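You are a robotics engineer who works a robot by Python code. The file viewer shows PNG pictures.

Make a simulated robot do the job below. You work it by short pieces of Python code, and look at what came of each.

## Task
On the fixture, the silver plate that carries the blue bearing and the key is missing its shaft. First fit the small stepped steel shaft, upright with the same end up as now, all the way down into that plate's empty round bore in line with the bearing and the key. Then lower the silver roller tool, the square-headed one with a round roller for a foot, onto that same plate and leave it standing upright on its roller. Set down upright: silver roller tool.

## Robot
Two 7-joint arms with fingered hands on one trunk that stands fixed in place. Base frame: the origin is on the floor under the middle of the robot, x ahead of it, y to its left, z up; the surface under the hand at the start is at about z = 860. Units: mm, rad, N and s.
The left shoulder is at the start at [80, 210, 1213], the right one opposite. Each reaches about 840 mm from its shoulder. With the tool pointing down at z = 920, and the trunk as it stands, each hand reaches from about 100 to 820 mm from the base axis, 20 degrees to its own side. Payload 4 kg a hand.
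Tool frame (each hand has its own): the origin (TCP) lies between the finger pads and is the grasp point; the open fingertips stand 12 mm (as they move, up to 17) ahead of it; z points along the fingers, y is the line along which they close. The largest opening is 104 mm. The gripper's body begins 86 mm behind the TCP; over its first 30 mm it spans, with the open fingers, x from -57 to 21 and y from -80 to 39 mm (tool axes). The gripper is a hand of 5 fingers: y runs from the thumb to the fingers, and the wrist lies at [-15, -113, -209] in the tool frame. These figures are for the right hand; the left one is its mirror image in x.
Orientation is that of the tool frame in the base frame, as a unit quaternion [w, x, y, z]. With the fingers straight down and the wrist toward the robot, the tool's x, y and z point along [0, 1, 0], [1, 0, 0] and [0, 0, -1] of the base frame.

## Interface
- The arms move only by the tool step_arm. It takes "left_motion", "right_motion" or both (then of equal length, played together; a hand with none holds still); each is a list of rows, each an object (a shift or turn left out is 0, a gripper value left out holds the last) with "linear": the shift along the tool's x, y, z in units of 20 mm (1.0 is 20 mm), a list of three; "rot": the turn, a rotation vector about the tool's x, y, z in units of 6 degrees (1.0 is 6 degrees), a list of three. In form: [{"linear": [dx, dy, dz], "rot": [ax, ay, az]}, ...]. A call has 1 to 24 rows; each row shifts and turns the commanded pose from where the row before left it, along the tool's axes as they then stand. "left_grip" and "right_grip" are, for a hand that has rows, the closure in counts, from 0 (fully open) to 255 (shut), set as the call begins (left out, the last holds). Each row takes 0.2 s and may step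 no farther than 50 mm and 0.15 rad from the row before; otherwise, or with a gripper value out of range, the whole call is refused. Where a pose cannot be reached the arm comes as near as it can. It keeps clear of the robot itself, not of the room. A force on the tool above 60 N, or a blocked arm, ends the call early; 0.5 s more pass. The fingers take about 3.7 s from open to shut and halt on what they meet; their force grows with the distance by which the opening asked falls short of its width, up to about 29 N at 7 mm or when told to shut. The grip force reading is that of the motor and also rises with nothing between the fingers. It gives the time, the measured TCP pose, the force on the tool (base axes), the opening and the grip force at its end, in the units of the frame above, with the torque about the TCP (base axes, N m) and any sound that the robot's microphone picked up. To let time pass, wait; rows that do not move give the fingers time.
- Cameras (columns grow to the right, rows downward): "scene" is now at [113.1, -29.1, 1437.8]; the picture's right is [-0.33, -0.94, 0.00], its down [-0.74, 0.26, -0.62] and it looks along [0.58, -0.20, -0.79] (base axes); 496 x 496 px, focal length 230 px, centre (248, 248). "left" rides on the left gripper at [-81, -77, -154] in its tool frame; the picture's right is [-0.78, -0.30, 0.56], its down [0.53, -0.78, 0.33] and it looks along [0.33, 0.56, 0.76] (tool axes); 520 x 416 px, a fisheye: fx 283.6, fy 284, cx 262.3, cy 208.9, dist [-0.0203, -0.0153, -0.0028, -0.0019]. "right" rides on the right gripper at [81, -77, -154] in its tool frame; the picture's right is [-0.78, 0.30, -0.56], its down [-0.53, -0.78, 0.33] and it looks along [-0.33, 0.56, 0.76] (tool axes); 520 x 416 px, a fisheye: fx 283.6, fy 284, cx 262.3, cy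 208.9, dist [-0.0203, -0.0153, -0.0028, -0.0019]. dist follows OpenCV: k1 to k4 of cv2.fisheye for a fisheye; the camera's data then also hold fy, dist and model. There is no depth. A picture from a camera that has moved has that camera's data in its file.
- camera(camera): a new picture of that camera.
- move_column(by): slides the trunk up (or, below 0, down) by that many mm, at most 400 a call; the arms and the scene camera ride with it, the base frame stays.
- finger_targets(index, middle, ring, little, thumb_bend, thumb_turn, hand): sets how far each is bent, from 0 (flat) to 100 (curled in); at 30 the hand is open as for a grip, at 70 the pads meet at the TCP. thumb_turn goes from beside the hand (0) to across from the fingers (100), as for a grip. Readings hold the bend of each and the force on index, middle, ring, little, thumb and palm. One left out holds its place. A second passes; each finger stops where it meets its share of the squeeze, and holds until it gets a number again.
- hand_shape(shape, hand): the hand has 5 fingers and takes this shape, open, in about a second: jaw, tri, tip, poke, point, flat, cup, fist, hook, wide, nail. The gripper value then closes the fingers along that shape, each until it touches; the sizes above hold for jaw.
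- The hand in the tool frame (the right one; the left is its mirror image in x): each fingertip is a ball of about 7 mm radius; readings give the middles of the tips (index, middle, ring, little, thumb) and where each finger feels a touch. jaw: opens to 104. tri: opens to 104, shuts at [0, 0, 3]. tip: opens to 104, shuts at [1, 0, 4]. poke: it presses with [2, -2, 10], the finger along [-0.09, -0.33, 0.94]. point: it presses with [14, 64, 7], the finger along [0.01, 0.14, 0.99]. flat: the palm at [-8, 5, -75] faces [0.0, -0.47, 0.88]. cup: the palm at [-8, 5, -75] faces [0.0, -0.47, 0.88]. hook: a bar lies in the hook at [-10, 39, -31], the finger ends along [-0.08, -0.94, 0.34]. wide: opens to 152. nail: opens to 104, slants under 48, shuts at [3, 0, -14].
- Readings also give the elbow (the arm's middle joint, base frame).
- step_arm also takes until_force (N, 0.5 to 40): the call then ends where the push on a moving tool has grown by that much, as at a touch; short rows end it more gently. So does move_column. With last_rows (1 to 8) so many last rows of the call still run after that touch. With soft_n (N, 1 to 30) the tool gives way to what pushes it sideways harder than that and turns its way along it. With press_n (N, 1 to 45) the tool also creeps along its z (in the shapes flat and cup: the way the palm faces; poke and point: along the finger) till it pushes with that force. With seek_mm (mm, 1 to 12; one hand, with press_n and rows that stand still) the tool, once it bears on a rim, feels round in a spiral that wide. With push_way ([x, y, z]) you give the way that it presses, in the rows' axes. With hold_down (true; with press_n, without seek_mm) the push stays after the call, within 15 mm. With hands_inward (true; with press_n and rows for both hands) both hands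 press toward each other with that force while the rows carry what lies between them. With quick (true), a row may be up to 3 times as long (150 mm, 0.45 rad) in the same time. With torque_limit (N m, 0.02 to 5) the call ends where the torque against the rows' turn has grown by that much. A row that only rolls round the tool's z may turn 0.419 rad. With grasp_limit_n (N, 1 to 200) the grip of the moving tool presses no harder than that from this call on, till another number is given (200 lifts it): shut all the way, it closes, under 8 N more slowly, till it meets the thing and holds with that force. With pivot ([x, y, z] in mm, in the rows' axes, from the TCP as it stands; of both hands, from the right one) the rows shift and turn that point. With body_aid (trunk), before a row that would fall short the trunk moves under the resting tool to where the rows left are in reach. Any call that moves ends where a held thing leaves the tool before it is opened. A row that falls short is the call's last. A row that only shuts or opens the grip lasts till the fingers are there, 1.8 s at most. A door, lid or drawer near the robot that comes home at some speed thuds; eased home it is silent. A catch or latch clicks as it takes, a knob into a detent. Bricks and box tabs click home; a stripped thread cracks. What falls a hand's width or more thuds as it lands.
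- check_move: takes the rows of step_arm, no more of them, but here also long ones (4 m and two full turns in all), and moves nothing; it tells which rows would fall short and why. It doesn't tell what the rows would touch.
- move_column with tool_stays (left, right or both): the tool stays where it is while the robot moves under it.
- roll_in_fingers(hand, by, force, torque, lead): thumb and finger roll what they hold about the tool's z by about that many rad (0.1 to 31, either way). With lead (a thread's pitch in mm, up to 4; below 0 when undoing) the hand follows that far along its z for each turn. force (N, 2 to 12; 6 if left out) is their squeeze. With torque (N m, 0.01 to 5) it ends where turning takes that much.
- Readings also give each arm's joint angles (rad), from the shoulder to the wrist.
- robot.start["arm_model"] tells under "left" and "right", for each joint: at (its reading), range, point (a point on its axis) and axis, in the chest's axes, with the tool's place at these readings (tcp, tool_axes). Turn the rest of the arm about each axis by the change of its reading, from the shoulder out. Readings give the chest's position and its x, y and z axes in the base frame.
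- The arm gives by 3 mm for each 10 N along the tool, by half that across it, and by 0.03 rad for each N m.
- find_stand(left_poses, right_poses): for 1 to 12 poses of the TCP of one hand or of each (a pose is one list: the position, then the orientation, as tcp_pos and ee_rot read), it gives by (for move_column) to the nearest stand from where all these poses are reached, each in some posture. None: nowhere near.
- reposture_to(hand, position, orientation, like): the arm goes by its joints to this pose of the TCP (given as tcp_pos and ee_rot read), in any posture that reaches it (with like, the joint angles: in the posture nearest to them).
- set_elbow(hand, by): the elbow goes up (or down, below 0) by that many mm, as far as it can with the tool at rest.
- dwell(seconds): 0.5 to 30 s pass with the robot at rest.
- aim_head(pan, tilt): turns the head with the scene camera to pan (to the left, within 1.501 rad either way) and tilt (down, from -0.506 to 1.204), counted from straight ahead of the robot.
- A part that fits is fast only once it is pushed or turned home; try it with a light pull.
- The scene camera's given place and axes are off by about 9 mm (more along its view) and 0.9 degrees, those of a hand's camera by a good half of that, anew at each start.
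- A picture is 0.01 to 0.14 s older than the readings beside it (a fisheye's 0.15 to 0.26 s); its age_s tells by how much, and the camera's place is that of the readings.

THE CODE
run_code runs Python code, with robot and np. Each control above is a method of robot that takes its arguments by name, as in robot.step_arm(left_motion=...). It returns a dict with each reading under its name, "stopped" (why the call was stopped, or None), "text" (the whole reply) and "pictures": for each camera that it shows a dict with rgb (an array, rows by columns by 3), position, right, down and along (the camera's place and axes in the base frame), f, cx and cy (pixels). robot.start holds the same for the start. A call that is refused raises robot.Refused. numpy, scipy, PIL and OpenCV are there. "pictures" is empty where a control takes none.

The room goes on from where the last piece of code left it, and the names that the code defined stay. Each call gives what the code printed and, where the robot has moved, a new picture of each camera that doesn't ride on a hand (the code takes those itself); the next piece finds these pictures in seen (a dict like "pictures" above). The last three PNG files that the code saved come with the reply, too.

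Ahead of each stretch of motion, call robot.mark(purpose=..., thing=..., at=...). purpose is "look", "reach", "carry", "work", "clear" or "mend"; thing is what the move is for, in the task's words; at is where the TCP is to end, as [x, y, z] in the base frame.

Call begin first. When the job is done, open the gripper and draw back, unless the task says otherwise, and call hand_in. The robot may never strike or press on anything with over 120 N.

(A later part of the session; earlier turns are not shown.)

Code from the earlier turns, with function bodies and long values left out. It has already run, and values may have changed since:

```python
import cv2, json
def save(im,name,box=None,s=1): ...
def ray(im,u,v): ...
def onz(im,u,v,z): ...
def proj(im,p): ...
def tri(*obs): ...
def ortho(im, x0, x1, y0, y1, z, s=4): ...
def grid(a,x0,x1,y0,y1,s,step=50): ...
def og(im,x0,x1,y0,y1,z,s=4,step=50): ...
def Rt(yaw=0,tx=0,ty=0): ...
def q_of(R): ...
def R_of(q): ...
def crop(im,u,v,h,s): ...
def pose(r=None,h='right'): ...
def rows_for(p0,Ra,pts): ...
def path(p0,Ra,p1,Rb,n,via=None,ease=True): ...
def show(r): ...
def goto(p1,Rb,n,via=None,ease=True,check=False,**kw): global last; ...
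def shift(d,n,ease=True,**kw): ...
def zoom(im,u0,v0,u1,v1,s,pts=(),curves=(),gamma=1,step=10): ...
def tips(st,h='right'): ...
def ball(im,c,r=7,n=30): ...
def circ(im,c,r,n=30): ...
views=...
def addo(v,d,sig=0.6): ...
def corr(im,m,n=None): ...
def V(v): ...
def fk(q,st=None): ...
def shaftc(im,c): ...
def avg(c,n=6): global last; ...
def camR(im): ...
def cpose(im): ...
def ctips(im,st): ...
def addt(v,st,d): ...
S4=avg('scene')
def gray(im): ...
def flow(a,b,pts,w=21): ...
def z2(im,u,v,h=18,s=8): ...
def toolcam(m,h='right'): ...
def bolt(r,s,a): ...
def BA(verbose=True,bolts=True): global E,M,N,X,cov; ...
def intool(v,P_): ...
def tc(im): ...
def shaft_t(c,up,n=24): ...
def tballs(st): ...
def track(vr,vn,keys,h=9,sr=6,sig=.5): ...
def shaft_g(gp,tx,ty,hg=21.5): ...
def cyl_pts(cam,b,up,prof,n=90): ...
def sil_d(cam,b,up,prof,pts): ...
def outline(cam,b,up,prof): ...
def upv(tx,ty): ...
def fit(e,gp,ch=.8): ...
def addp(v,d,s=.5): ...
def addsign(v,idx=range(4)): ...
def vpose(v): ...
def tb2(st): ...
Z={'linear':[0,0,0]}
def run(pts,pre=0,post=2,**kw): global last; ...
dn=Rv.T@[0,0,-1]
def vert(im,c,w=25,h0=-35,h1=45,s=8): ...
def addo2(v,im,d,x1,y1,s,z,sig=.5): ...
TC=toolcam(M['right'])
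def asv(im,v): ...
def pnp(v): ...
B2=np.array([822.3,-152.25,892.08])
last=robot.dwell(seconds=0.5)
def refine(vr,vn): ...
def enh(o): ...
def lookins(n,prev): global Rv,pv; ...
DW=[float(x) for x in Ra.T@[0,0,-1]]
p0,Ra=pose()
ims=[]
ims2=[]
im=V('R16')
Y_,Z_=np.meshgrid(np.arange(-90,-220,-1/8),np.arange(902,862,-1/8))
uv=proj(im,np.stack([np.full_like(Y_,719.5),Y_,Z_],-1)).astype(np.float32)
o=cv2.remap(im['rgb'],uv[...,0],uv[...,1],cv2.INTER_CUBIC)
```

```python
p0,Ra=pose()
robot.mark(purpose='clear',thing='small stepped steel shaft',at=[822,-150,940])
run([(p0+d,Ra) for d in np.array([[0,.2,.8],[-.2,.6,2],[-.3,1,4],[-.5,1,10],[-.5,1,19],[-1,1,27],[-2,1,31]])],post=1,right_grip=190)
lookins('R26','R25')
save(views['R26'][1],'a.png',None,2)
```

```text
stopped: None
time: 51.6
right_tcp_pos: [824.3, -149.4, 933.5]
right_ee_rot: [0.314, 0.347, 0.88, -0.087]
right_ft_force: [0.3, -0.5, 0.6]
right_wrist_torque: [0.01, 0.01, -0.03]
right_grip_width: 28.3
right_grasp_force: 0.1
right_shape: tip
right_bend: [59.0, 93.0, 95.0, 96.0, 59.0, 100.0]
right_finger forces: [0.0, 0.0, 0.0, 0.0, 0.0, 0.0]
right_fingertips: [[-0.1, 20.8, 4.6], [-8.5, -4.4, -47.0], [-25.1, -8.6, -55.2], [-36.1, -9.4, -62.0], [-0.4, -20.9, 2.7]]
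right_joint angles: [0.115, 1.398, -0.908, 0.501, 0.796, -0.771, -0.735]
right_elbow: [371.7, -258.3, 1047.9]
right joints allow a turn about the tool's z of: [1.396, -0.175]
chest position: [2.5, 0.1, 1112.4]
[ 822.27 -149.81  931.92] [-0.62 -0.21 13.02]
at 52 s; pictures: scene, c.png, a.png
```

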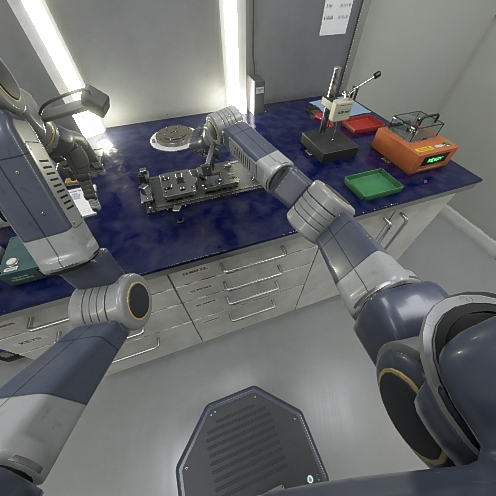

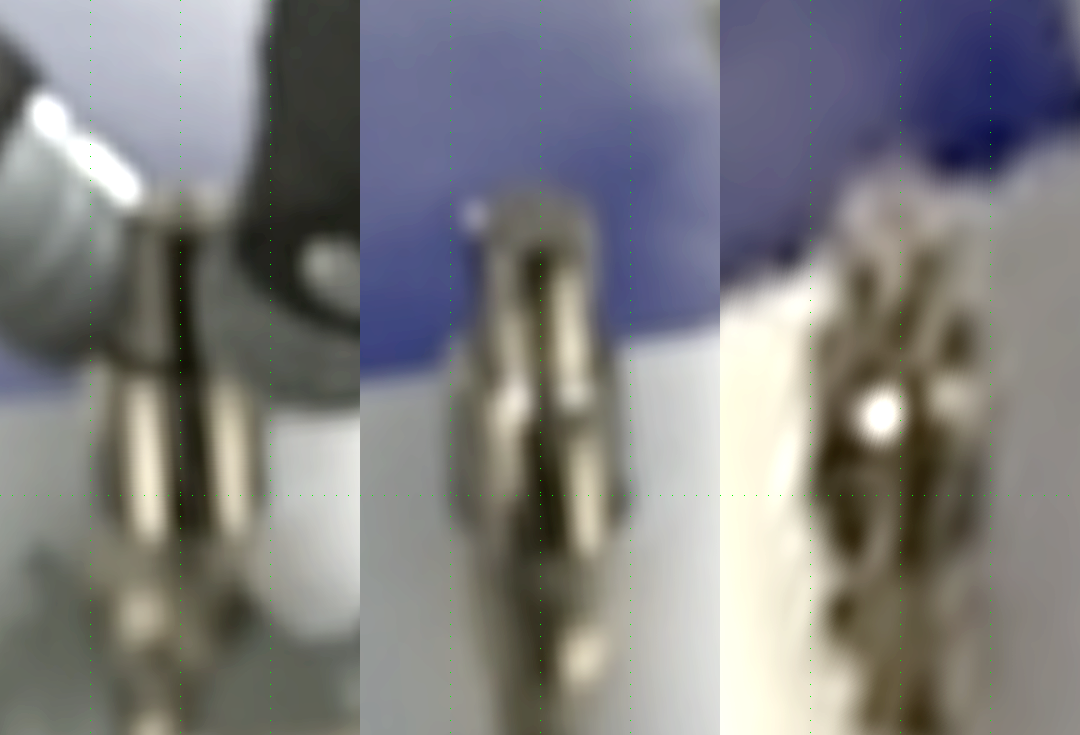

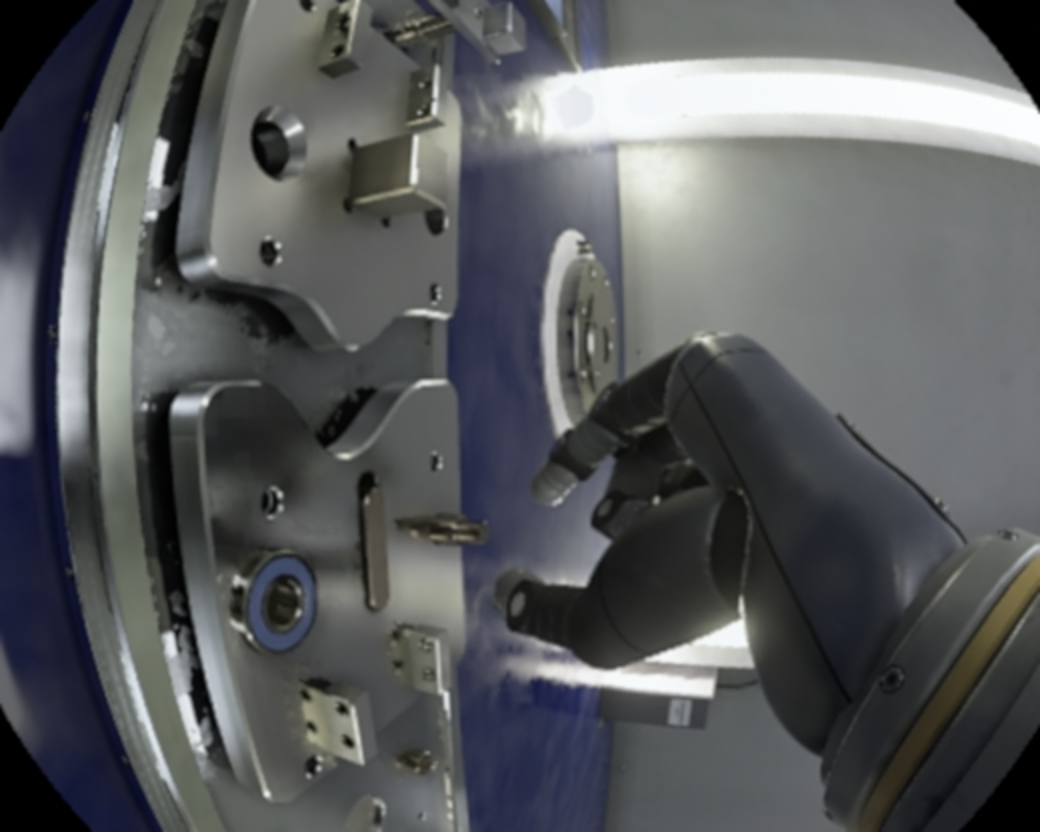

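```python
RT=np.array([635.4,-5.7,911.2]);RR=Rt(60,-2,-38);gp=np.array([0.5,-1,3.5])
tgt=RT+[0,0,16]-RR@gp;p0,Ra=pose()
pts=path(p0,Ra,tgt,RR,12,via=[p0+[-30,15,35],tgt+[10,-10,30]])
print(np.array([p for p,R in pts]).round());print(robot.check_move(right_motion=rows_for(p0,Ra,pts))['text'])
robot.mark(purpose='reach',thing='silver roller tool',at=(tgt-[0,0,26]).round().tolist())
run(pts,post=2,right_grip=145)
st27=last
R27=avg('right');views['R27']=('right',R27);L27=avg('left')
save(R27,'a.png',None,2);save(L27,'b.png',None,2)
def box(im,c,a=19,h=32,yaw=60):
    e=np.array([np.cos(np.radians(yaw)),np.sin(np.radians(yaw)),0]);f_=np.array([e[1],-e[0],0]);C=[c+a/2*(i*e+j*f_) for i,j in ((1,1),(1,-1),(-1,-1),(-1,1))];t=np.linspace(0,1,10)[:,None]
    return [proj(im,C[i]+(C[(i+1)%4]-C[i])*t) for i in range(4)]+[proj(im,c_-t*[0,0,h]) for c_ in C]+[circ(im,c-[0,0,52],9.5)]
im=corr(R27,M['right'])
save(zoom(R27,170,215,300,315,8,gamma=.6,curves=box(im,RT)+tb2(st27)),'c.png')
```

```text
[[ 822. -148.  936.]
 [ 816. -144.  941.]
 [ 802. -135.  947.]
 [ 781. -120.  952.]
 [ 753.  -99.  956.]
 [ 722.  -75.  956.]
 [ 691.  -51.  954.]
 [ 666.  -30.  949.]
 [ 648.  -16.  943.]
 [ 639.   -8.  937.]
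 [ 635.   -5.  932.]
 [ 634.   -4.  930.]]
every row is in reach
right fingertips at the last pose, as now bent (base frame): [[646.0, 13.0, 928.0], [611.0, 2.0, 972.0], [616.0, -6.0, 989.0], [619.0, -9.0, 1001.0], [625.0, -23.0, 927.0]]
stopped: None
time: 55.1
right_tcp_pos: [632.2, -4.1, 930.0]
right_ee_rot: [0.321, 0.254, 0.91, -0.068]
right_ft_force: [1.0, -0.3, -0.6]
right_mean force: [-0.11, -0.09, -0.05]
right_wrist_torque: [-0.04, -0.03, 0.01]
right_grip_width: 44.5
right_grasp_force: 0.0
right_shape: tip
right_bend: [52.0, 93.0, 95.0, 96.0, 53.0, 100.0]
right_finger forces: [0.1, 0.0, 0.0, 0.0, 0.0, 0.0]
right_fingertips: [[-0.1, 30.1, 4.5], [-8.5, -4.4, -47.0], [-25.1, -8.6, -55.2], [-36.1, -9.4, -62.0], [-0.1, -30.2, 3.2]]
right_joint angles: [0.243, 1.145, -1.096, 1.464, 0.513, -1.19, -0.241]
right_elbow: [340.5, -291.7, 979.9]
right joints allow a turn about the tool's z of: [1.92, -1.92]
chest position: [3.9, -0.8, 1112.4]
at 55 s; pictures: scene, a.png, b.png, c.png
```

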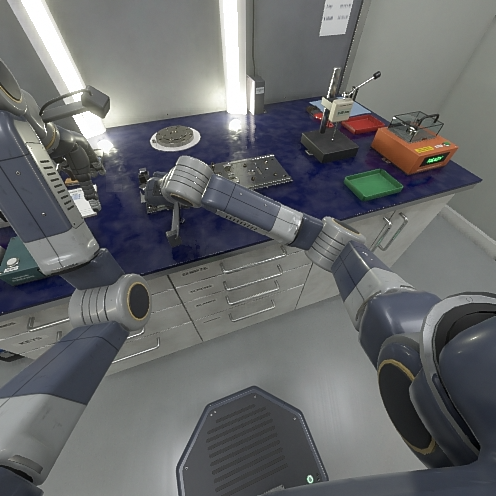

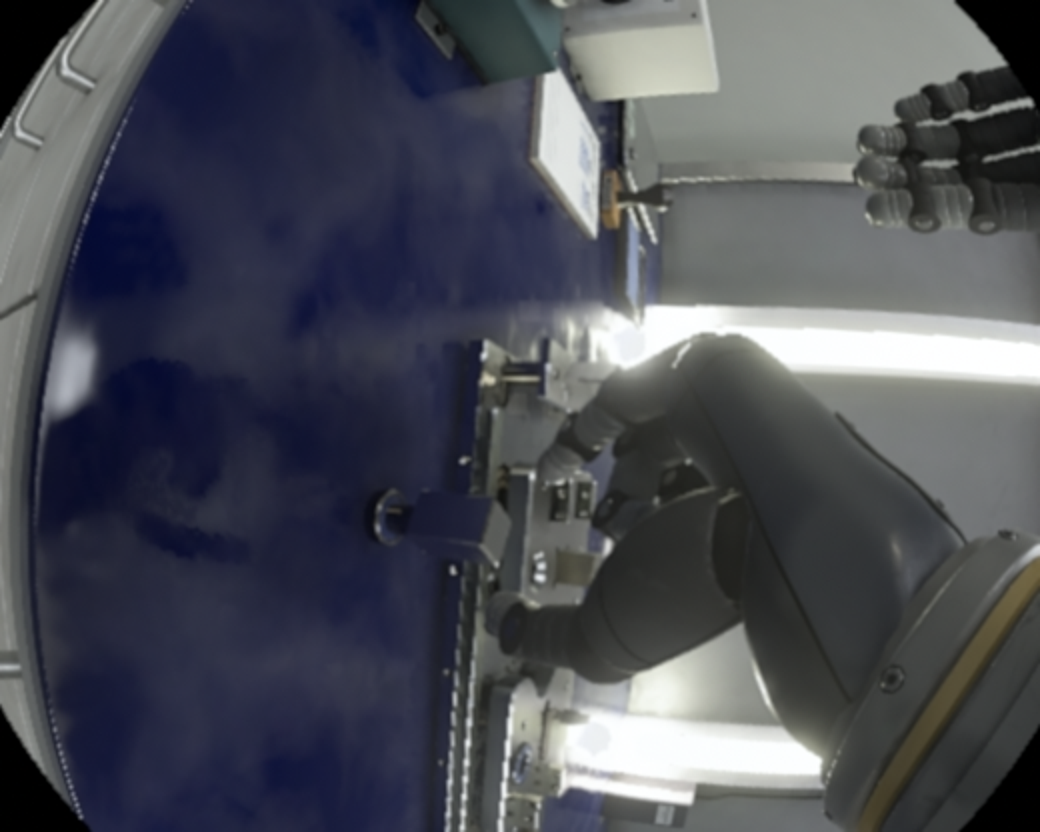

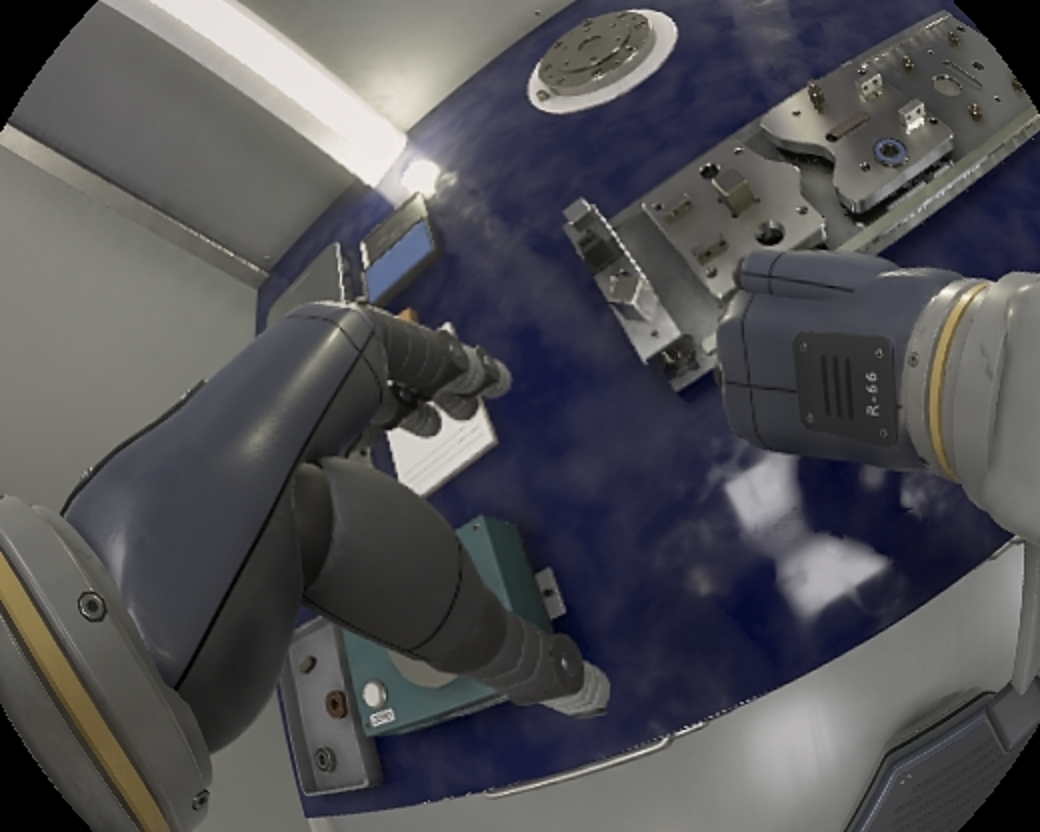

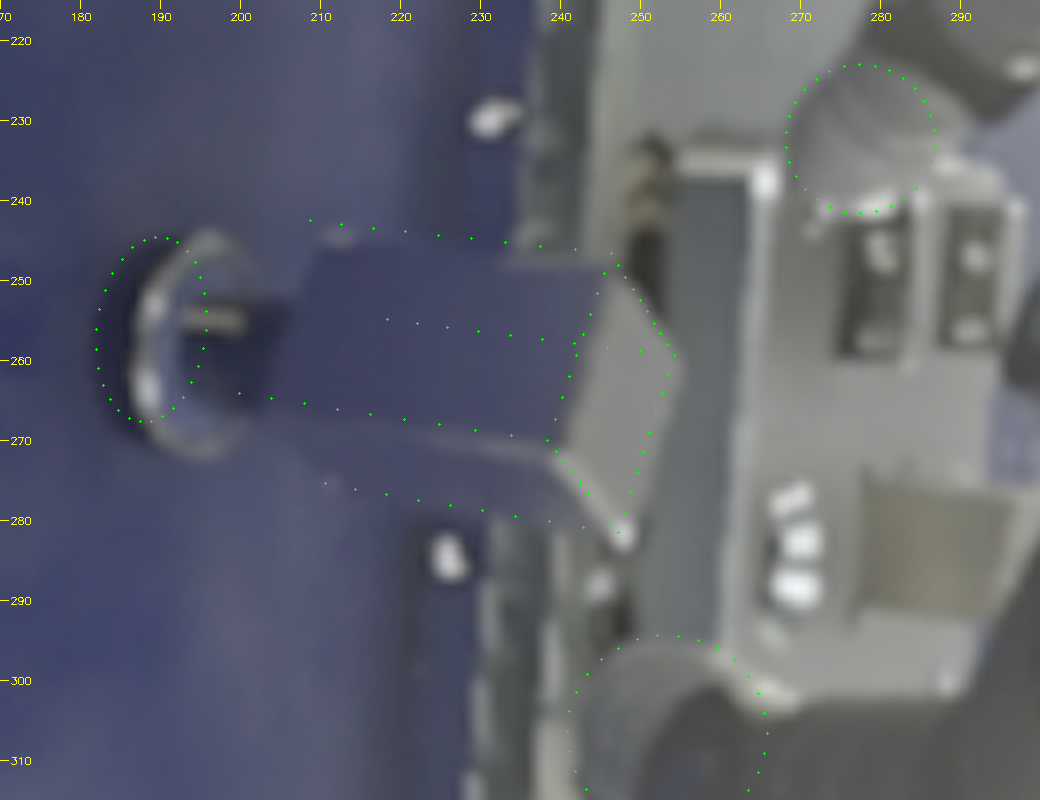

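```python
pc,Rc=cpose(R27);d=RT+[0,-1.1,-10]-(pc+Rc@gp);print(pc,d)
p0,Ra=pose()
run(path(p0,Ra,p0+d,Ra,5),post=2)
st28=last
R28=avg('right');im=corr(R28,M['right']);print(cpose(R28)[0]+Rc@gp)
save(zoom(R28,190,210,310,325,8,gamma=.6,curves=box(im,RT)+tb2(st28),pts=[proj(TC,gp-10*dn)]),'c.png')
```

```text
[631.56  -4.72 930.03] [  2.76  -0.42 -25.73]
stopped: None
time: 56.6
right_tcp_pos: [635.7, -5.0, 904.8]
right_ee_rot: [0.321, 0.254, 0.91, -0.068]
right_ft_force: [-0.1, 0.3, 0.3]
right_mean force: [-0.19, 0.18, 0.1]
right_wrist_torque: [0.0, 0.01, 0.0]
right_grip_width: 44.5
right_grasp_force: 0.0
right_shape: tip
right_bend: [52.0, 93.0, 95.0, 96.0, 53.0, 100.0]
right_finger forces: [0.0, 0.0, 0.0, 0.0, 0.0, 0.1]
right_fingertips: [[-0.1, 30.1, 4.5], [-8.5, -4.4, -47.0], [-25.1, -8.6, -55.2], [-36.1, -9.4, -62.0], [-0.1, -30.2, 3.2]]
right_joint angles: [0.25, 1.093, -1.119, 1.445, 0.473, -1.136, -0.243]
right_elbow: [329.0, -291.8, 968.3]
right joints allow a turn about the tool's z of: [2.269, -1.92]
chest position: [3.9, -0.8, 1112.4]
[636.18  -7.03 901.23]
at 57 s; pictures: scene, c.png
```

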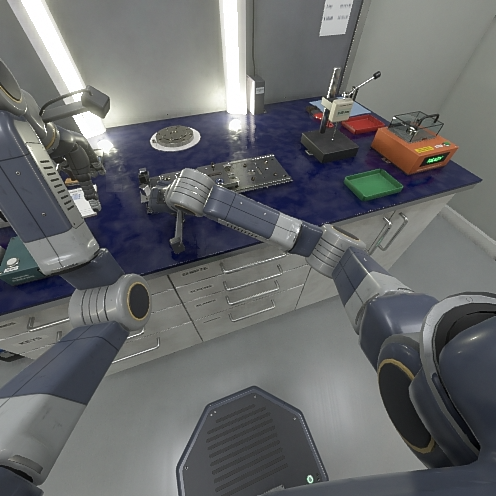

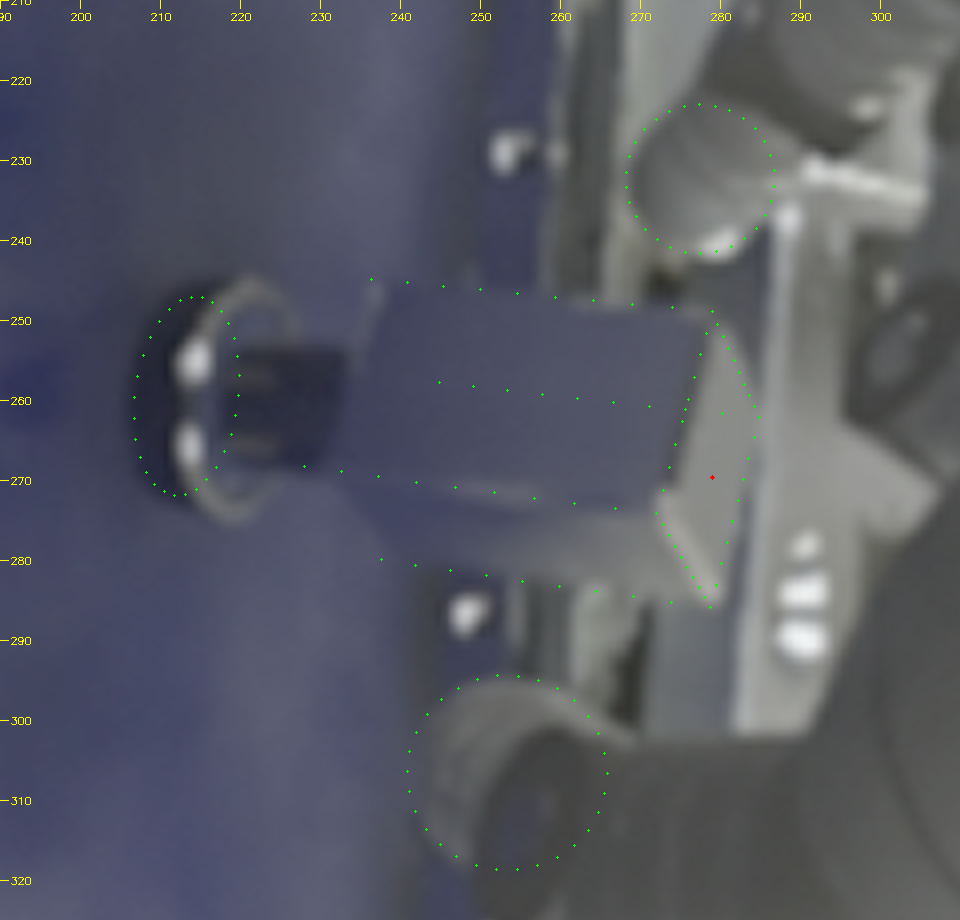

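```python
last=robot.step_arm(right_motion=[Z]*3,right_grip=255,grasp_limit_n=14);show(last)
st29=last
R29=avg('right')
save(np.hstack([zoom(R28,195,225,300,315,5,gamma=.6),zoom(R29,195,225,300,315,5,gamma=.6)]),'a.png')
```

```text
stopped: None
time: 59.1
right_tcp_pos: [635.9, -4.8, 904.9]
right_ee_rot: [0.321, 0.254, 0.91, -0.068]
right_ft_force: [-0.1, 0.1, 0.3]
right_mean force: [-0.03, -0.17, 0.24]
right_wrist_torque: [-0.03, 0.02, 0.0]
right_grip_width: 15.8
right_grasp_force: 13.9
right_shape: tip
right_bend: [66.0, 99.0, 100.0, 100.0, 62.0, 100.0]
right_finger forces: [12.4, 0.1, 0.0, 0.0, 12.5, 0.1]
right_fingertips: [[0.9, 12.2, 3.6], [-8.0, -2.6, -55.7], [-24.6, -6.3, -64.2], [-36.6, -6.7, -70.3], [-1.1, -16.8, 2.5]]
right_touch: [[0.3, 7.6, 2.9], -, -, -, [0.0, -10.9, 2.3]]
right_joint angles: [0.25, 1.093, -1.119, 1.445, 0.473, -1.136, -0.243]
right_elbow: [332.4, -292.3, 964.8]
right joints allow a turn about the tool's z of: [2.269, -1.92]
chest position: [3.9, -0.8, 1112.4]
at 59 s; pictures: scene, a.png
```

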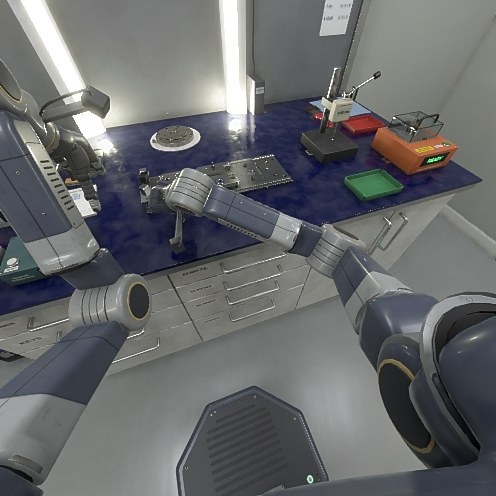

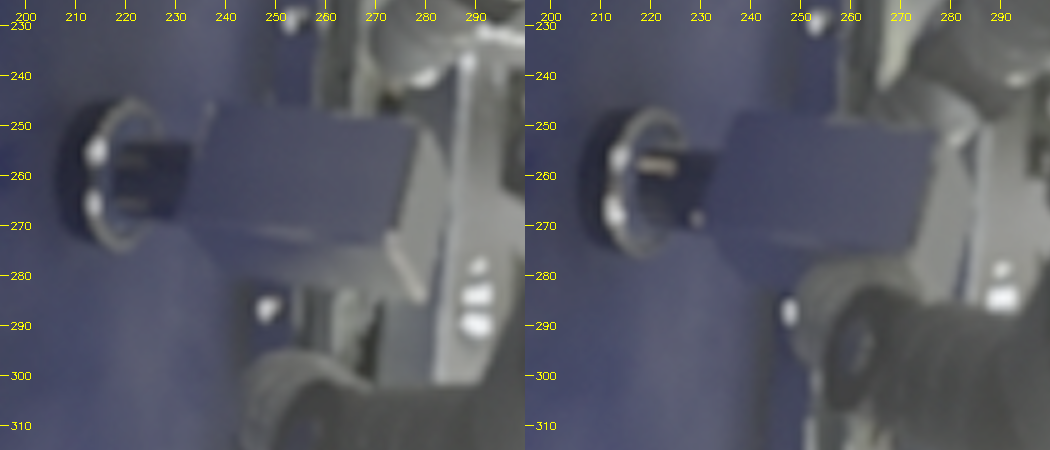

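```python
p0,Ra=pose();SP=np.array([803.5,-134,892.1])
tgt=p0+SP+[0,0,7]-np.array([634.8,-7,859.5])
pts=path(p0,Ra,tgt,Ra,18,via=[p0+[0,0,70],p0+[0,0,70],tgt+[0,0,30],tgt+[0,0,20]])
print(np.array([p-p0+[634.8,-7,859.5] for p,R in pts]).round());print(robot.check_move(right_motion=rows_for(p0,Ra,pts))['text'][:60])
robot.mark(purpose='carry',thing='silver roller tool',at=(tgt-[0,0,7]).round().tolist())
run(pts,post=2)
st30=last
R30=avg('right');views['R30']=('right',R30);L30=avg('left')
track('R26','R30',['bear','B','C','bn','l1','l2']);pnp('R30')
save(R30,'a.png',None,2)
save(np.hstack([zoom(R29,195,225,300,315,5,gamma=.6),zoom(R30,195,225,300,315,5,gamma=.6)]),'b.png')
save(np.hstack([vert(V('R30'),SP,w=35,h0=-30,h1=70,s=8),vert(asv(L30,'L16'),SP,w=35,h0=-30,h1=70,s=8)]),'c.png')
pv,Rv=vpose('R30');print(pv+Rv@[.2,-1.6,2.6]-[0,0,43])
```

```text
[[ 635.   -7.  863.]
 [ 635.   -7.  871.]
 [ 635.   -7.  882.]
 [ 638.   -9.  894.]
 [ 643.  -13.  905.]
 [ 654.  -21.  914.]
 [ 671.  -34.  920.]
 [ 693.  -51.  923.]
 [ 719.  -71.  925.]
 [ 745.  -90.  924.]
 [ 767. -107.  922.]
 [ 784. -120.  918.]
 [ 795. -128.  914.]
 [ 801. -132.  910.]
 [ 803. -134.  906.]
 [ 803. -134.  902.]
 [ 803. -134.  900.]
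 [ 804. -134.  899.]]
every row is in reach
right fingertips at the last pose, as 
stopped: None
time: 63.3
right_tcp_pos: [807.2, -131.8, 943.5]
right_ee_rot: [0.32, 0.254, 0.91, -0.066]
right_ft_force: [-0.1, -1.0, -0.2]
right_mean force: [0.23, -0.19, -1.07]
right_wrist_torque: [0.0, -0.01, -0.01]
right_grip_width: 15.8
right_grasp_force: 14.0
right_shape: tip
right_bend: [66.0, 100.0, 100.0, 100.0, 62.0, 100.0]
right_finger forces: [12.4, 0.1, 0.0, 0.0, 12.4, 0.1]
right_fingertips: [[0.9, 12.2, 3.6], [-8.1, -1.9, -59.6], [-25.0, -4.3, -66.6], [-37.9, -6.2, -70.4], [-1.1, -16.8, 2.5]]
right_touch: [[1.2, 8.0, 2.2], -, -, -, [-0.1, -10.9, 2.9]]
right_joint angles: [0.166, 1.379, -0.864, 0.6, 0.958, -0.853, -0.998]
right_elbow: [367.5, -276.7, 1042.0]
right joints allow a turn about the tool's z of: [1.92, -0.349]
chest position: [4.3, -0.6, 1111.6]
bear [1.25 0.25] 0.79
B [0.75 0.75] 0.77
C [1. 0.] 0.92
bn [-0.25  1.5 ] 0.97
l1 [0.25 1.  ] 0.93
l2 [0.5  1.25] 0.95
pnp [-0.68  0.43  0.42  0.15  0.06 -0.05] 8.85008943924001
[-0.09 -1.    0.  ]
[-0.51 -0.86  0.  ]
[ 806.09 -134.01  896.99]
at 63 s; pictures: scene, a.png, b.png, c.png
```

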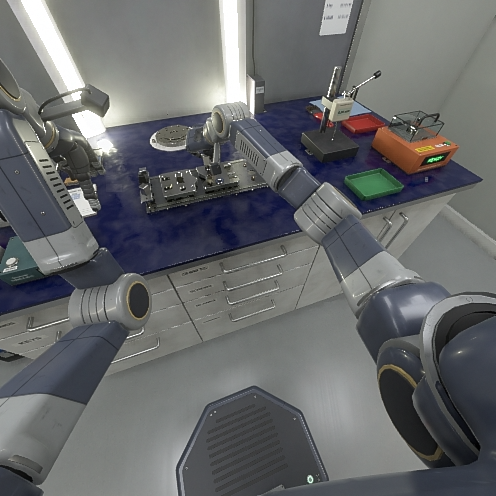

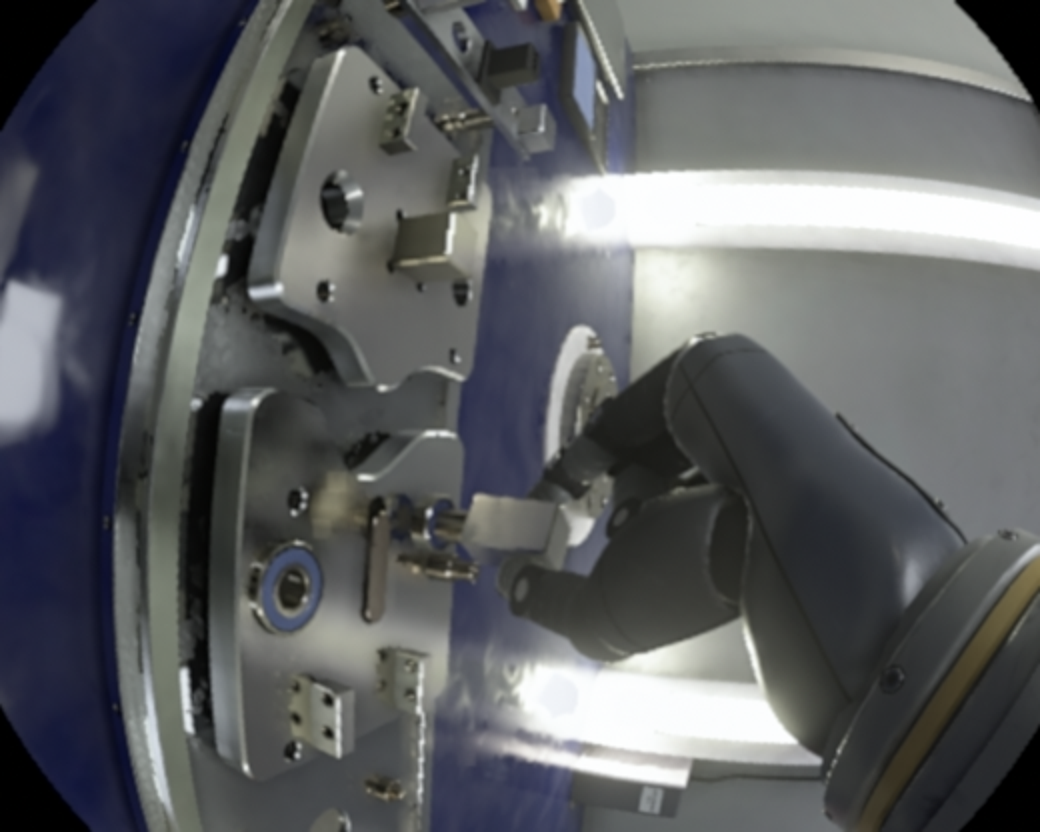

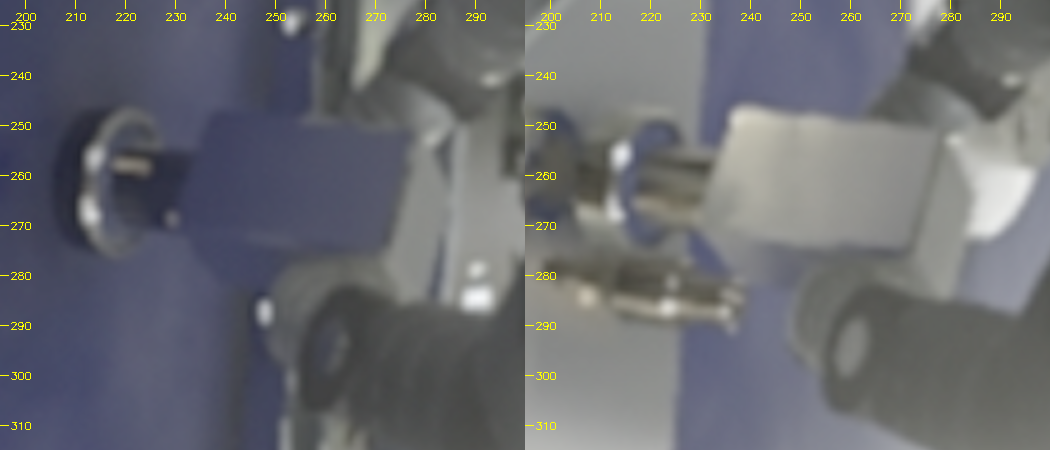

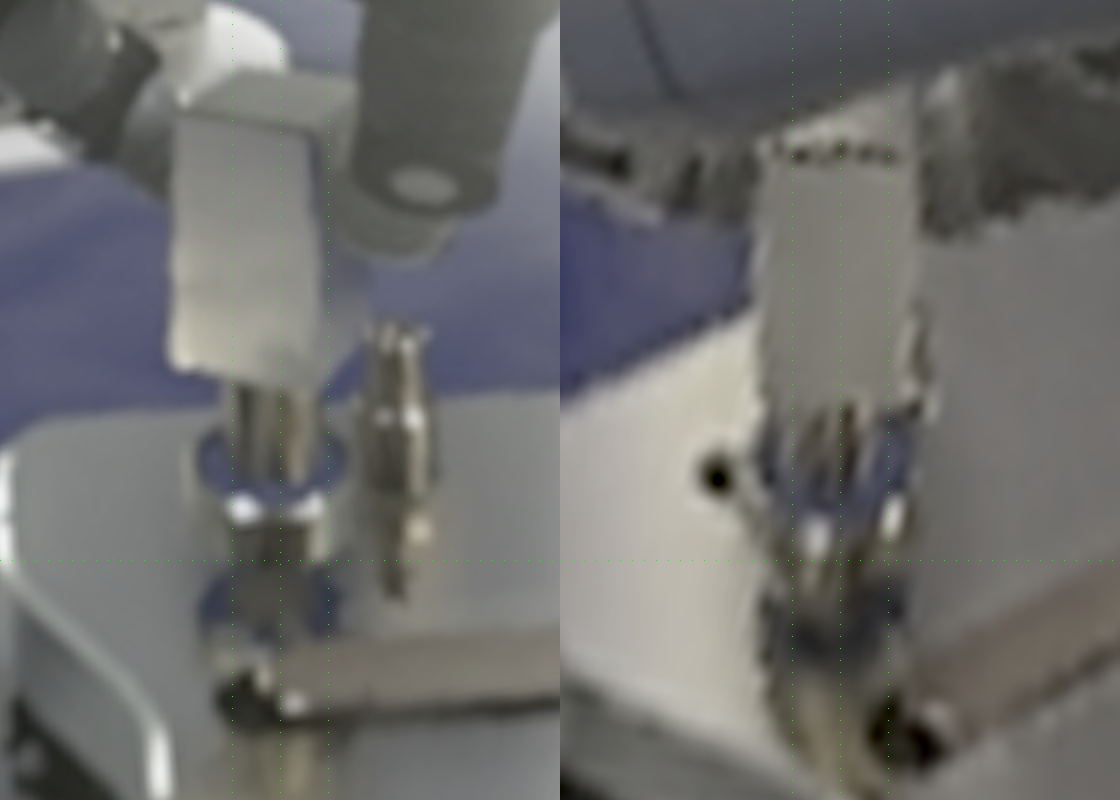

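```python
p0,Ra=pose()
run([(p0+[-.8,0,-z],Ra) for z in (2,3.5,5,6,7,8,9,10)],post=2,until_force=2.5)
R31=avg('right');views['R31']=('right',R31);L31=avg('left')
track('R30','R31',['bear','B','C','bn','l1','l2']);pnp('R31')
save(np.hstack([vert(V('R31'),SP,w=35,h0=-30,h1=70,s=8),vert(asv(L31,'L16'),SP,w=35,h0=-30,h1=70,s=8)]),'c.png')
pv,Rv=vpose('R31');print(pv+Rv@[.2,-1.6,2.6]-[0,0,43])
```

```text
stopped: stopped in row 6 (right hand): the force on the tool changed by as much as was asked; the commanded pose now lies on the row's line, as far along as the tool got
time: 65.1
right_tcp_pos: [805.1, -131.6, 938.1]
right_ee_rot: [0.32, 0.254, 0.911, -0.067]
right_ft_force: [-0.4, -0.1, 1.5]
right_wrist_torque: [0.0, 0.01, 0.01]
right_grip_width: 15.7
right_grasp_force: 14.1
right_shape: tip
right_bend: [66.0, 100.0, 100.0, 100.0, 63.0, 100.0]
right_finger forces: [12.8, 0.0, 0.0, 0.1, 12.6, 0.0]
right_fingertips: [[0.9, 12.2, 3.6], [-8.1, -1.9, -59.6], [-25.0, -4.3, -66.6], [-37.9, -6.2, -70.4], [0.1, -15.7, 2.3]]
right_touch: [[2.0, 7.9, 3.1], -, -, -, [0.0, -10.9, 3.4]]
right_joint angles: [0.171, 1.363, -0.866, 0.614, 0.949, -0.848, -0.991]
right_elbow: [363.9, -273.4, 1035.2]
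right joints allow a turn about the tool's z of: [1.92, -0.349]
chest position: [4.1, -0.6, 1111.5]
stopped in row 6 (right hand): the force on the tool changed by as much as was asked; the commanded pose now lies on the row's line, as far along as the tool got
bear [-0.5  -1.75] 0.94
B [-0.5 -2. ] 0.95
C [-0.75 -1.5 ] 0.96
bn [-0.5 -1.5] 0.99
l1 [ 0.   -1.25] 0.92
l2 [-0.5  -1.75] 0.97
pnp [ 0.18 -0.76  0.52 -0.01  0.04 -0.1 ] 10.603470457835671
[-0.1 -1.   0. ]
[-0.51 -0.86  0.  ]
[ 804.39 -133.68  890.98]
at 65 s; pictures: scene, c.png
```

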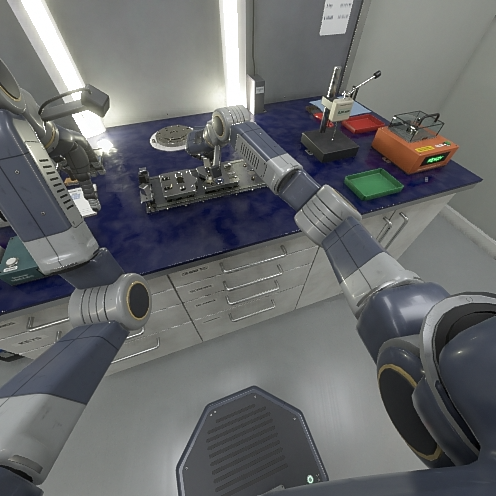

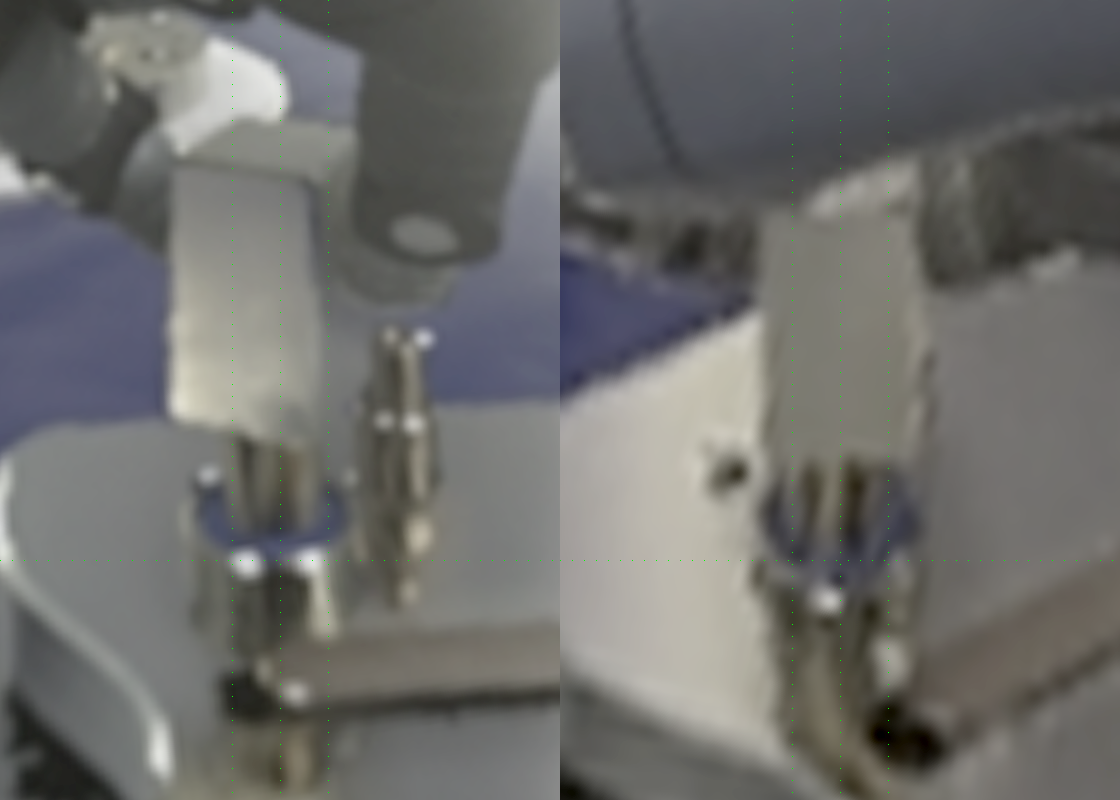

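```python
p0,Ra=pose();tgt=np.array([640,-300,1030.])
pts=path(p0,Ra,tgt,Rt(40,-2,-25),14,via=[p0+[0,0,55],p0+[0,0,75],p0+[-40,-40,95]])
print(np.array([p-p0 for p,R in pts]).round());print(robot.check_move(right_motion=rows_for(p0,Ra,pts))['text'][:60])
robot.mark(purpose='clear',thing='silver roller tool',at=tgt.tolist())
run(pts,pre=5,post=2,right_grip=125)
Sf,Lf,Rf=avg('scene'),avg('left'),avg('right')
il=corr(Lf,M['left']);ir=corr(Rf,M['right'])
save(np.hstack([vert(ir,B2,w=45,h0=-30,h1=70,s=7),vert(il,SP,w=35,h0=-30,h1=70,s=7)]),'c.png')
save(Rf,'a.png',None,2)
save(np.vstack([zoom(S4,0,55,496,300,2.2,step=50),zoom(Sf,0,55,496,300,2.2,step=50)]),'b.png')
```

```text
[[  -0.   -0.    3.]
 [  -0.   -0.   12.]
 [  -0.   -0.   23.]
 [  -1.   -1.   36.]
 [  -4.   -4.   49.]
 [ -10.  -10.   61.]
 [ -20.  -21.   71.]
 [ -36.  -37.   80.]
 [ -58.  -59.   86.]
 [ -85.  -86.   90.]
 [-113. -115.   92.]
 [-139. -142.   92.]
 [-158. -161.   92.]
 [-165. -168.   92.]]
every row is in reach
right fingertips at the last pose, as 
stopped: None
time: 71.1
right_tcp_pos: [640.8, -298.8, 1028.7]
right_ee_rot: [0.202, 0.415, 0.884, -0.079]
right_ft_force: [-0.4, -0.5, 0.1]
right_mean force: [0.08, -0.1, 0.04]
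right_wrist_torque: [0.0, -0.03, 0.01]
right_grip_width: 52.4
right_grasp_force: 0.0
right_shape: tip
right_bend: [49.0, 93.0, 95.0, 96.0, 50.0, 100.0]
right_finger forces: [0.0, 0.1, 0.1, 0.0, 0.0, 0.0]
right_fingertips: [[0.0, 32.7, 4.2], [-8.9, -4.6, -47.8], [-25.5, -6.8, -55.0], [-34.9, -8.9, -61.0], [-0.3, -34.9, 2.8]]
right_joint angles: [0.724, 1.344, -0.784, 1.342, 0.967, -1.456, -0.527]
right_elbow: [289.1, -408.8, 1029.4]
right joints allow a turn about the tool's z of: [3.142, -1.396]
chest position: [3.9, -1.4, 1110.8]
[ 0.25 -0.97  0.  ]
[-0.51 -0.86  0.  ]
at 71 s; pictures: scene, c.png, a.png, b.png
```

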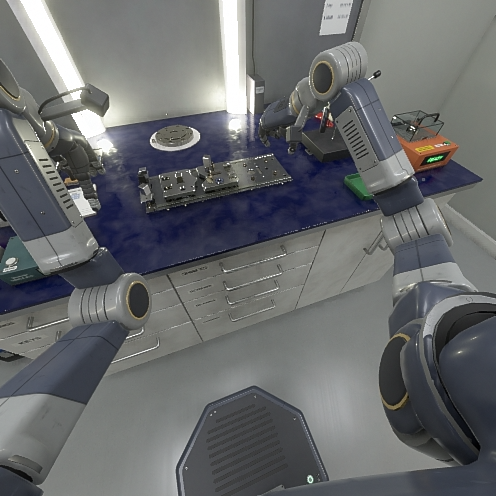

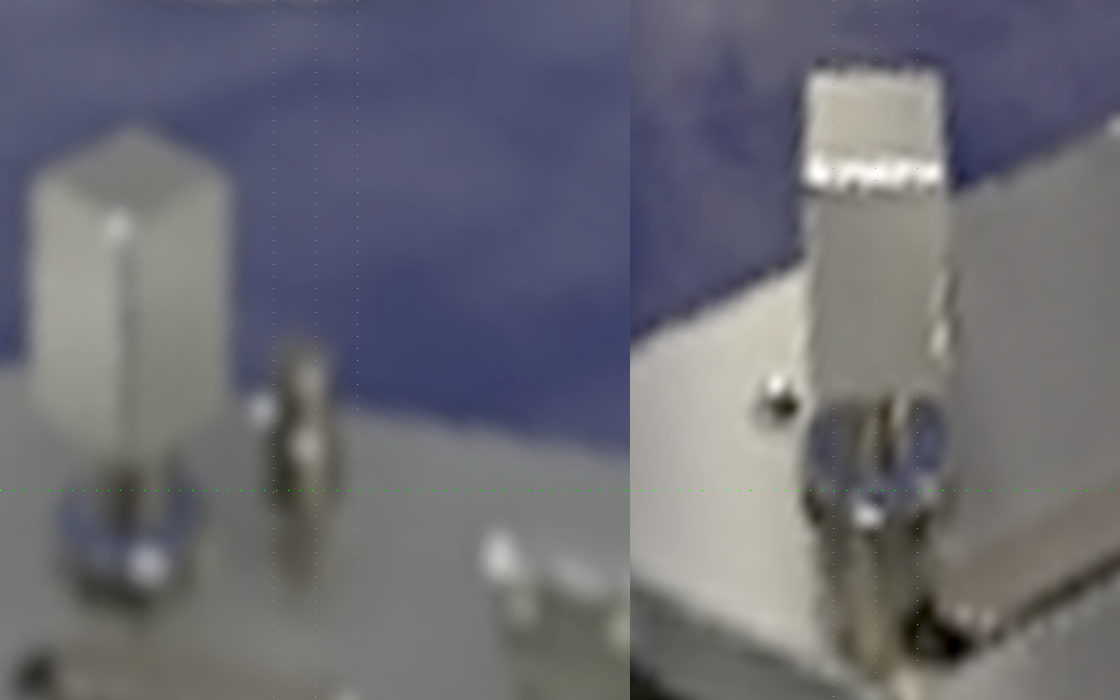

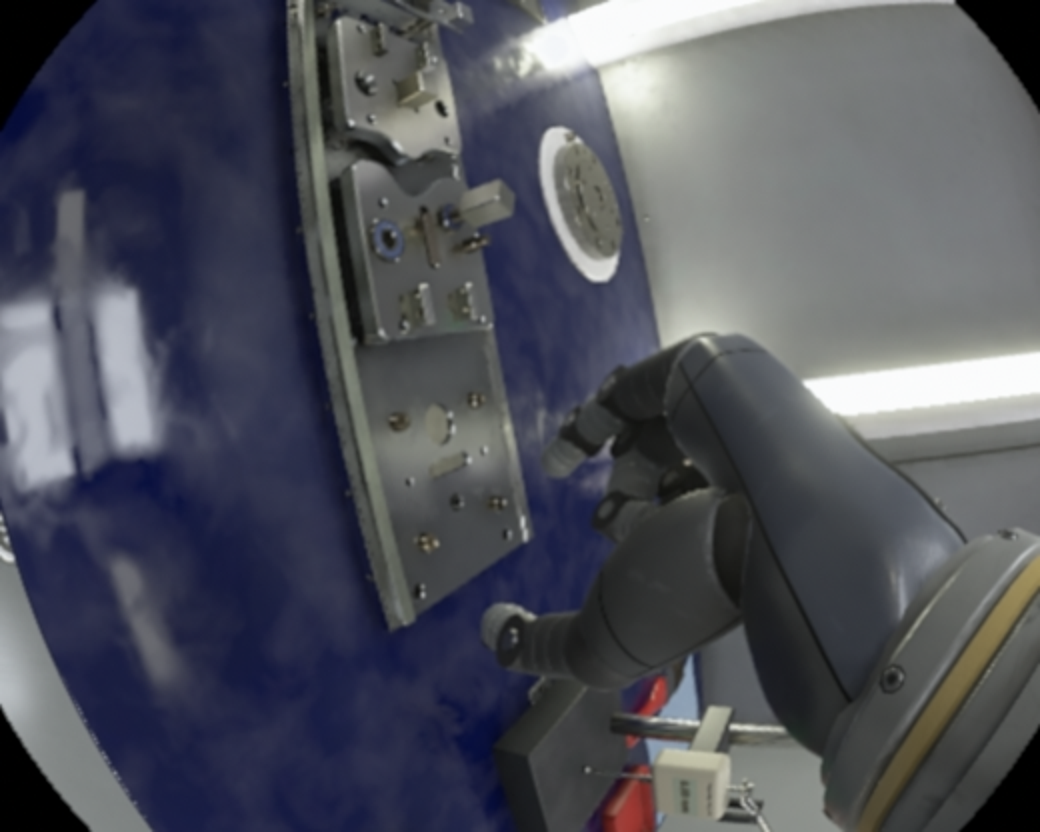

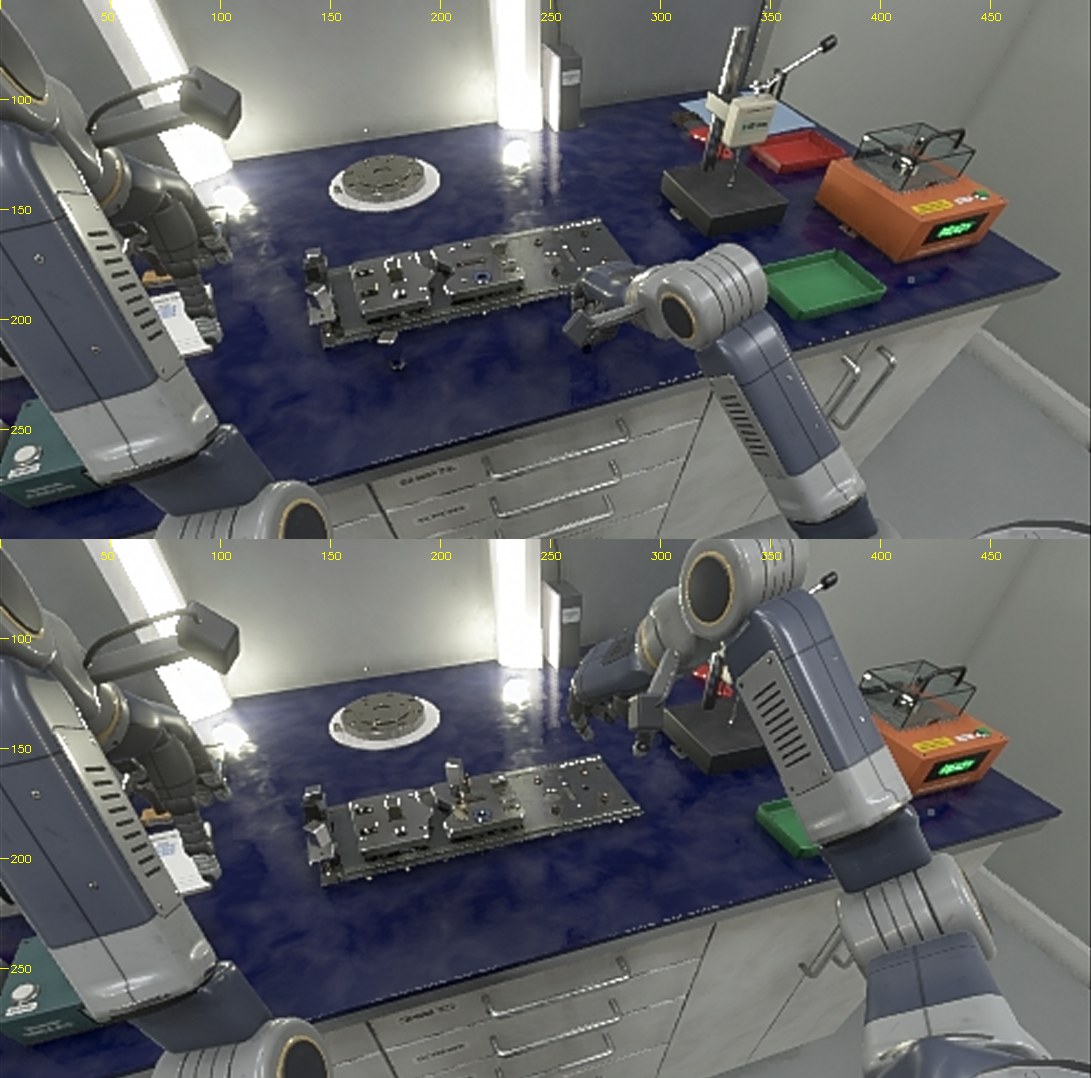

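Request:
hand_in()

```text
Handed in.
```

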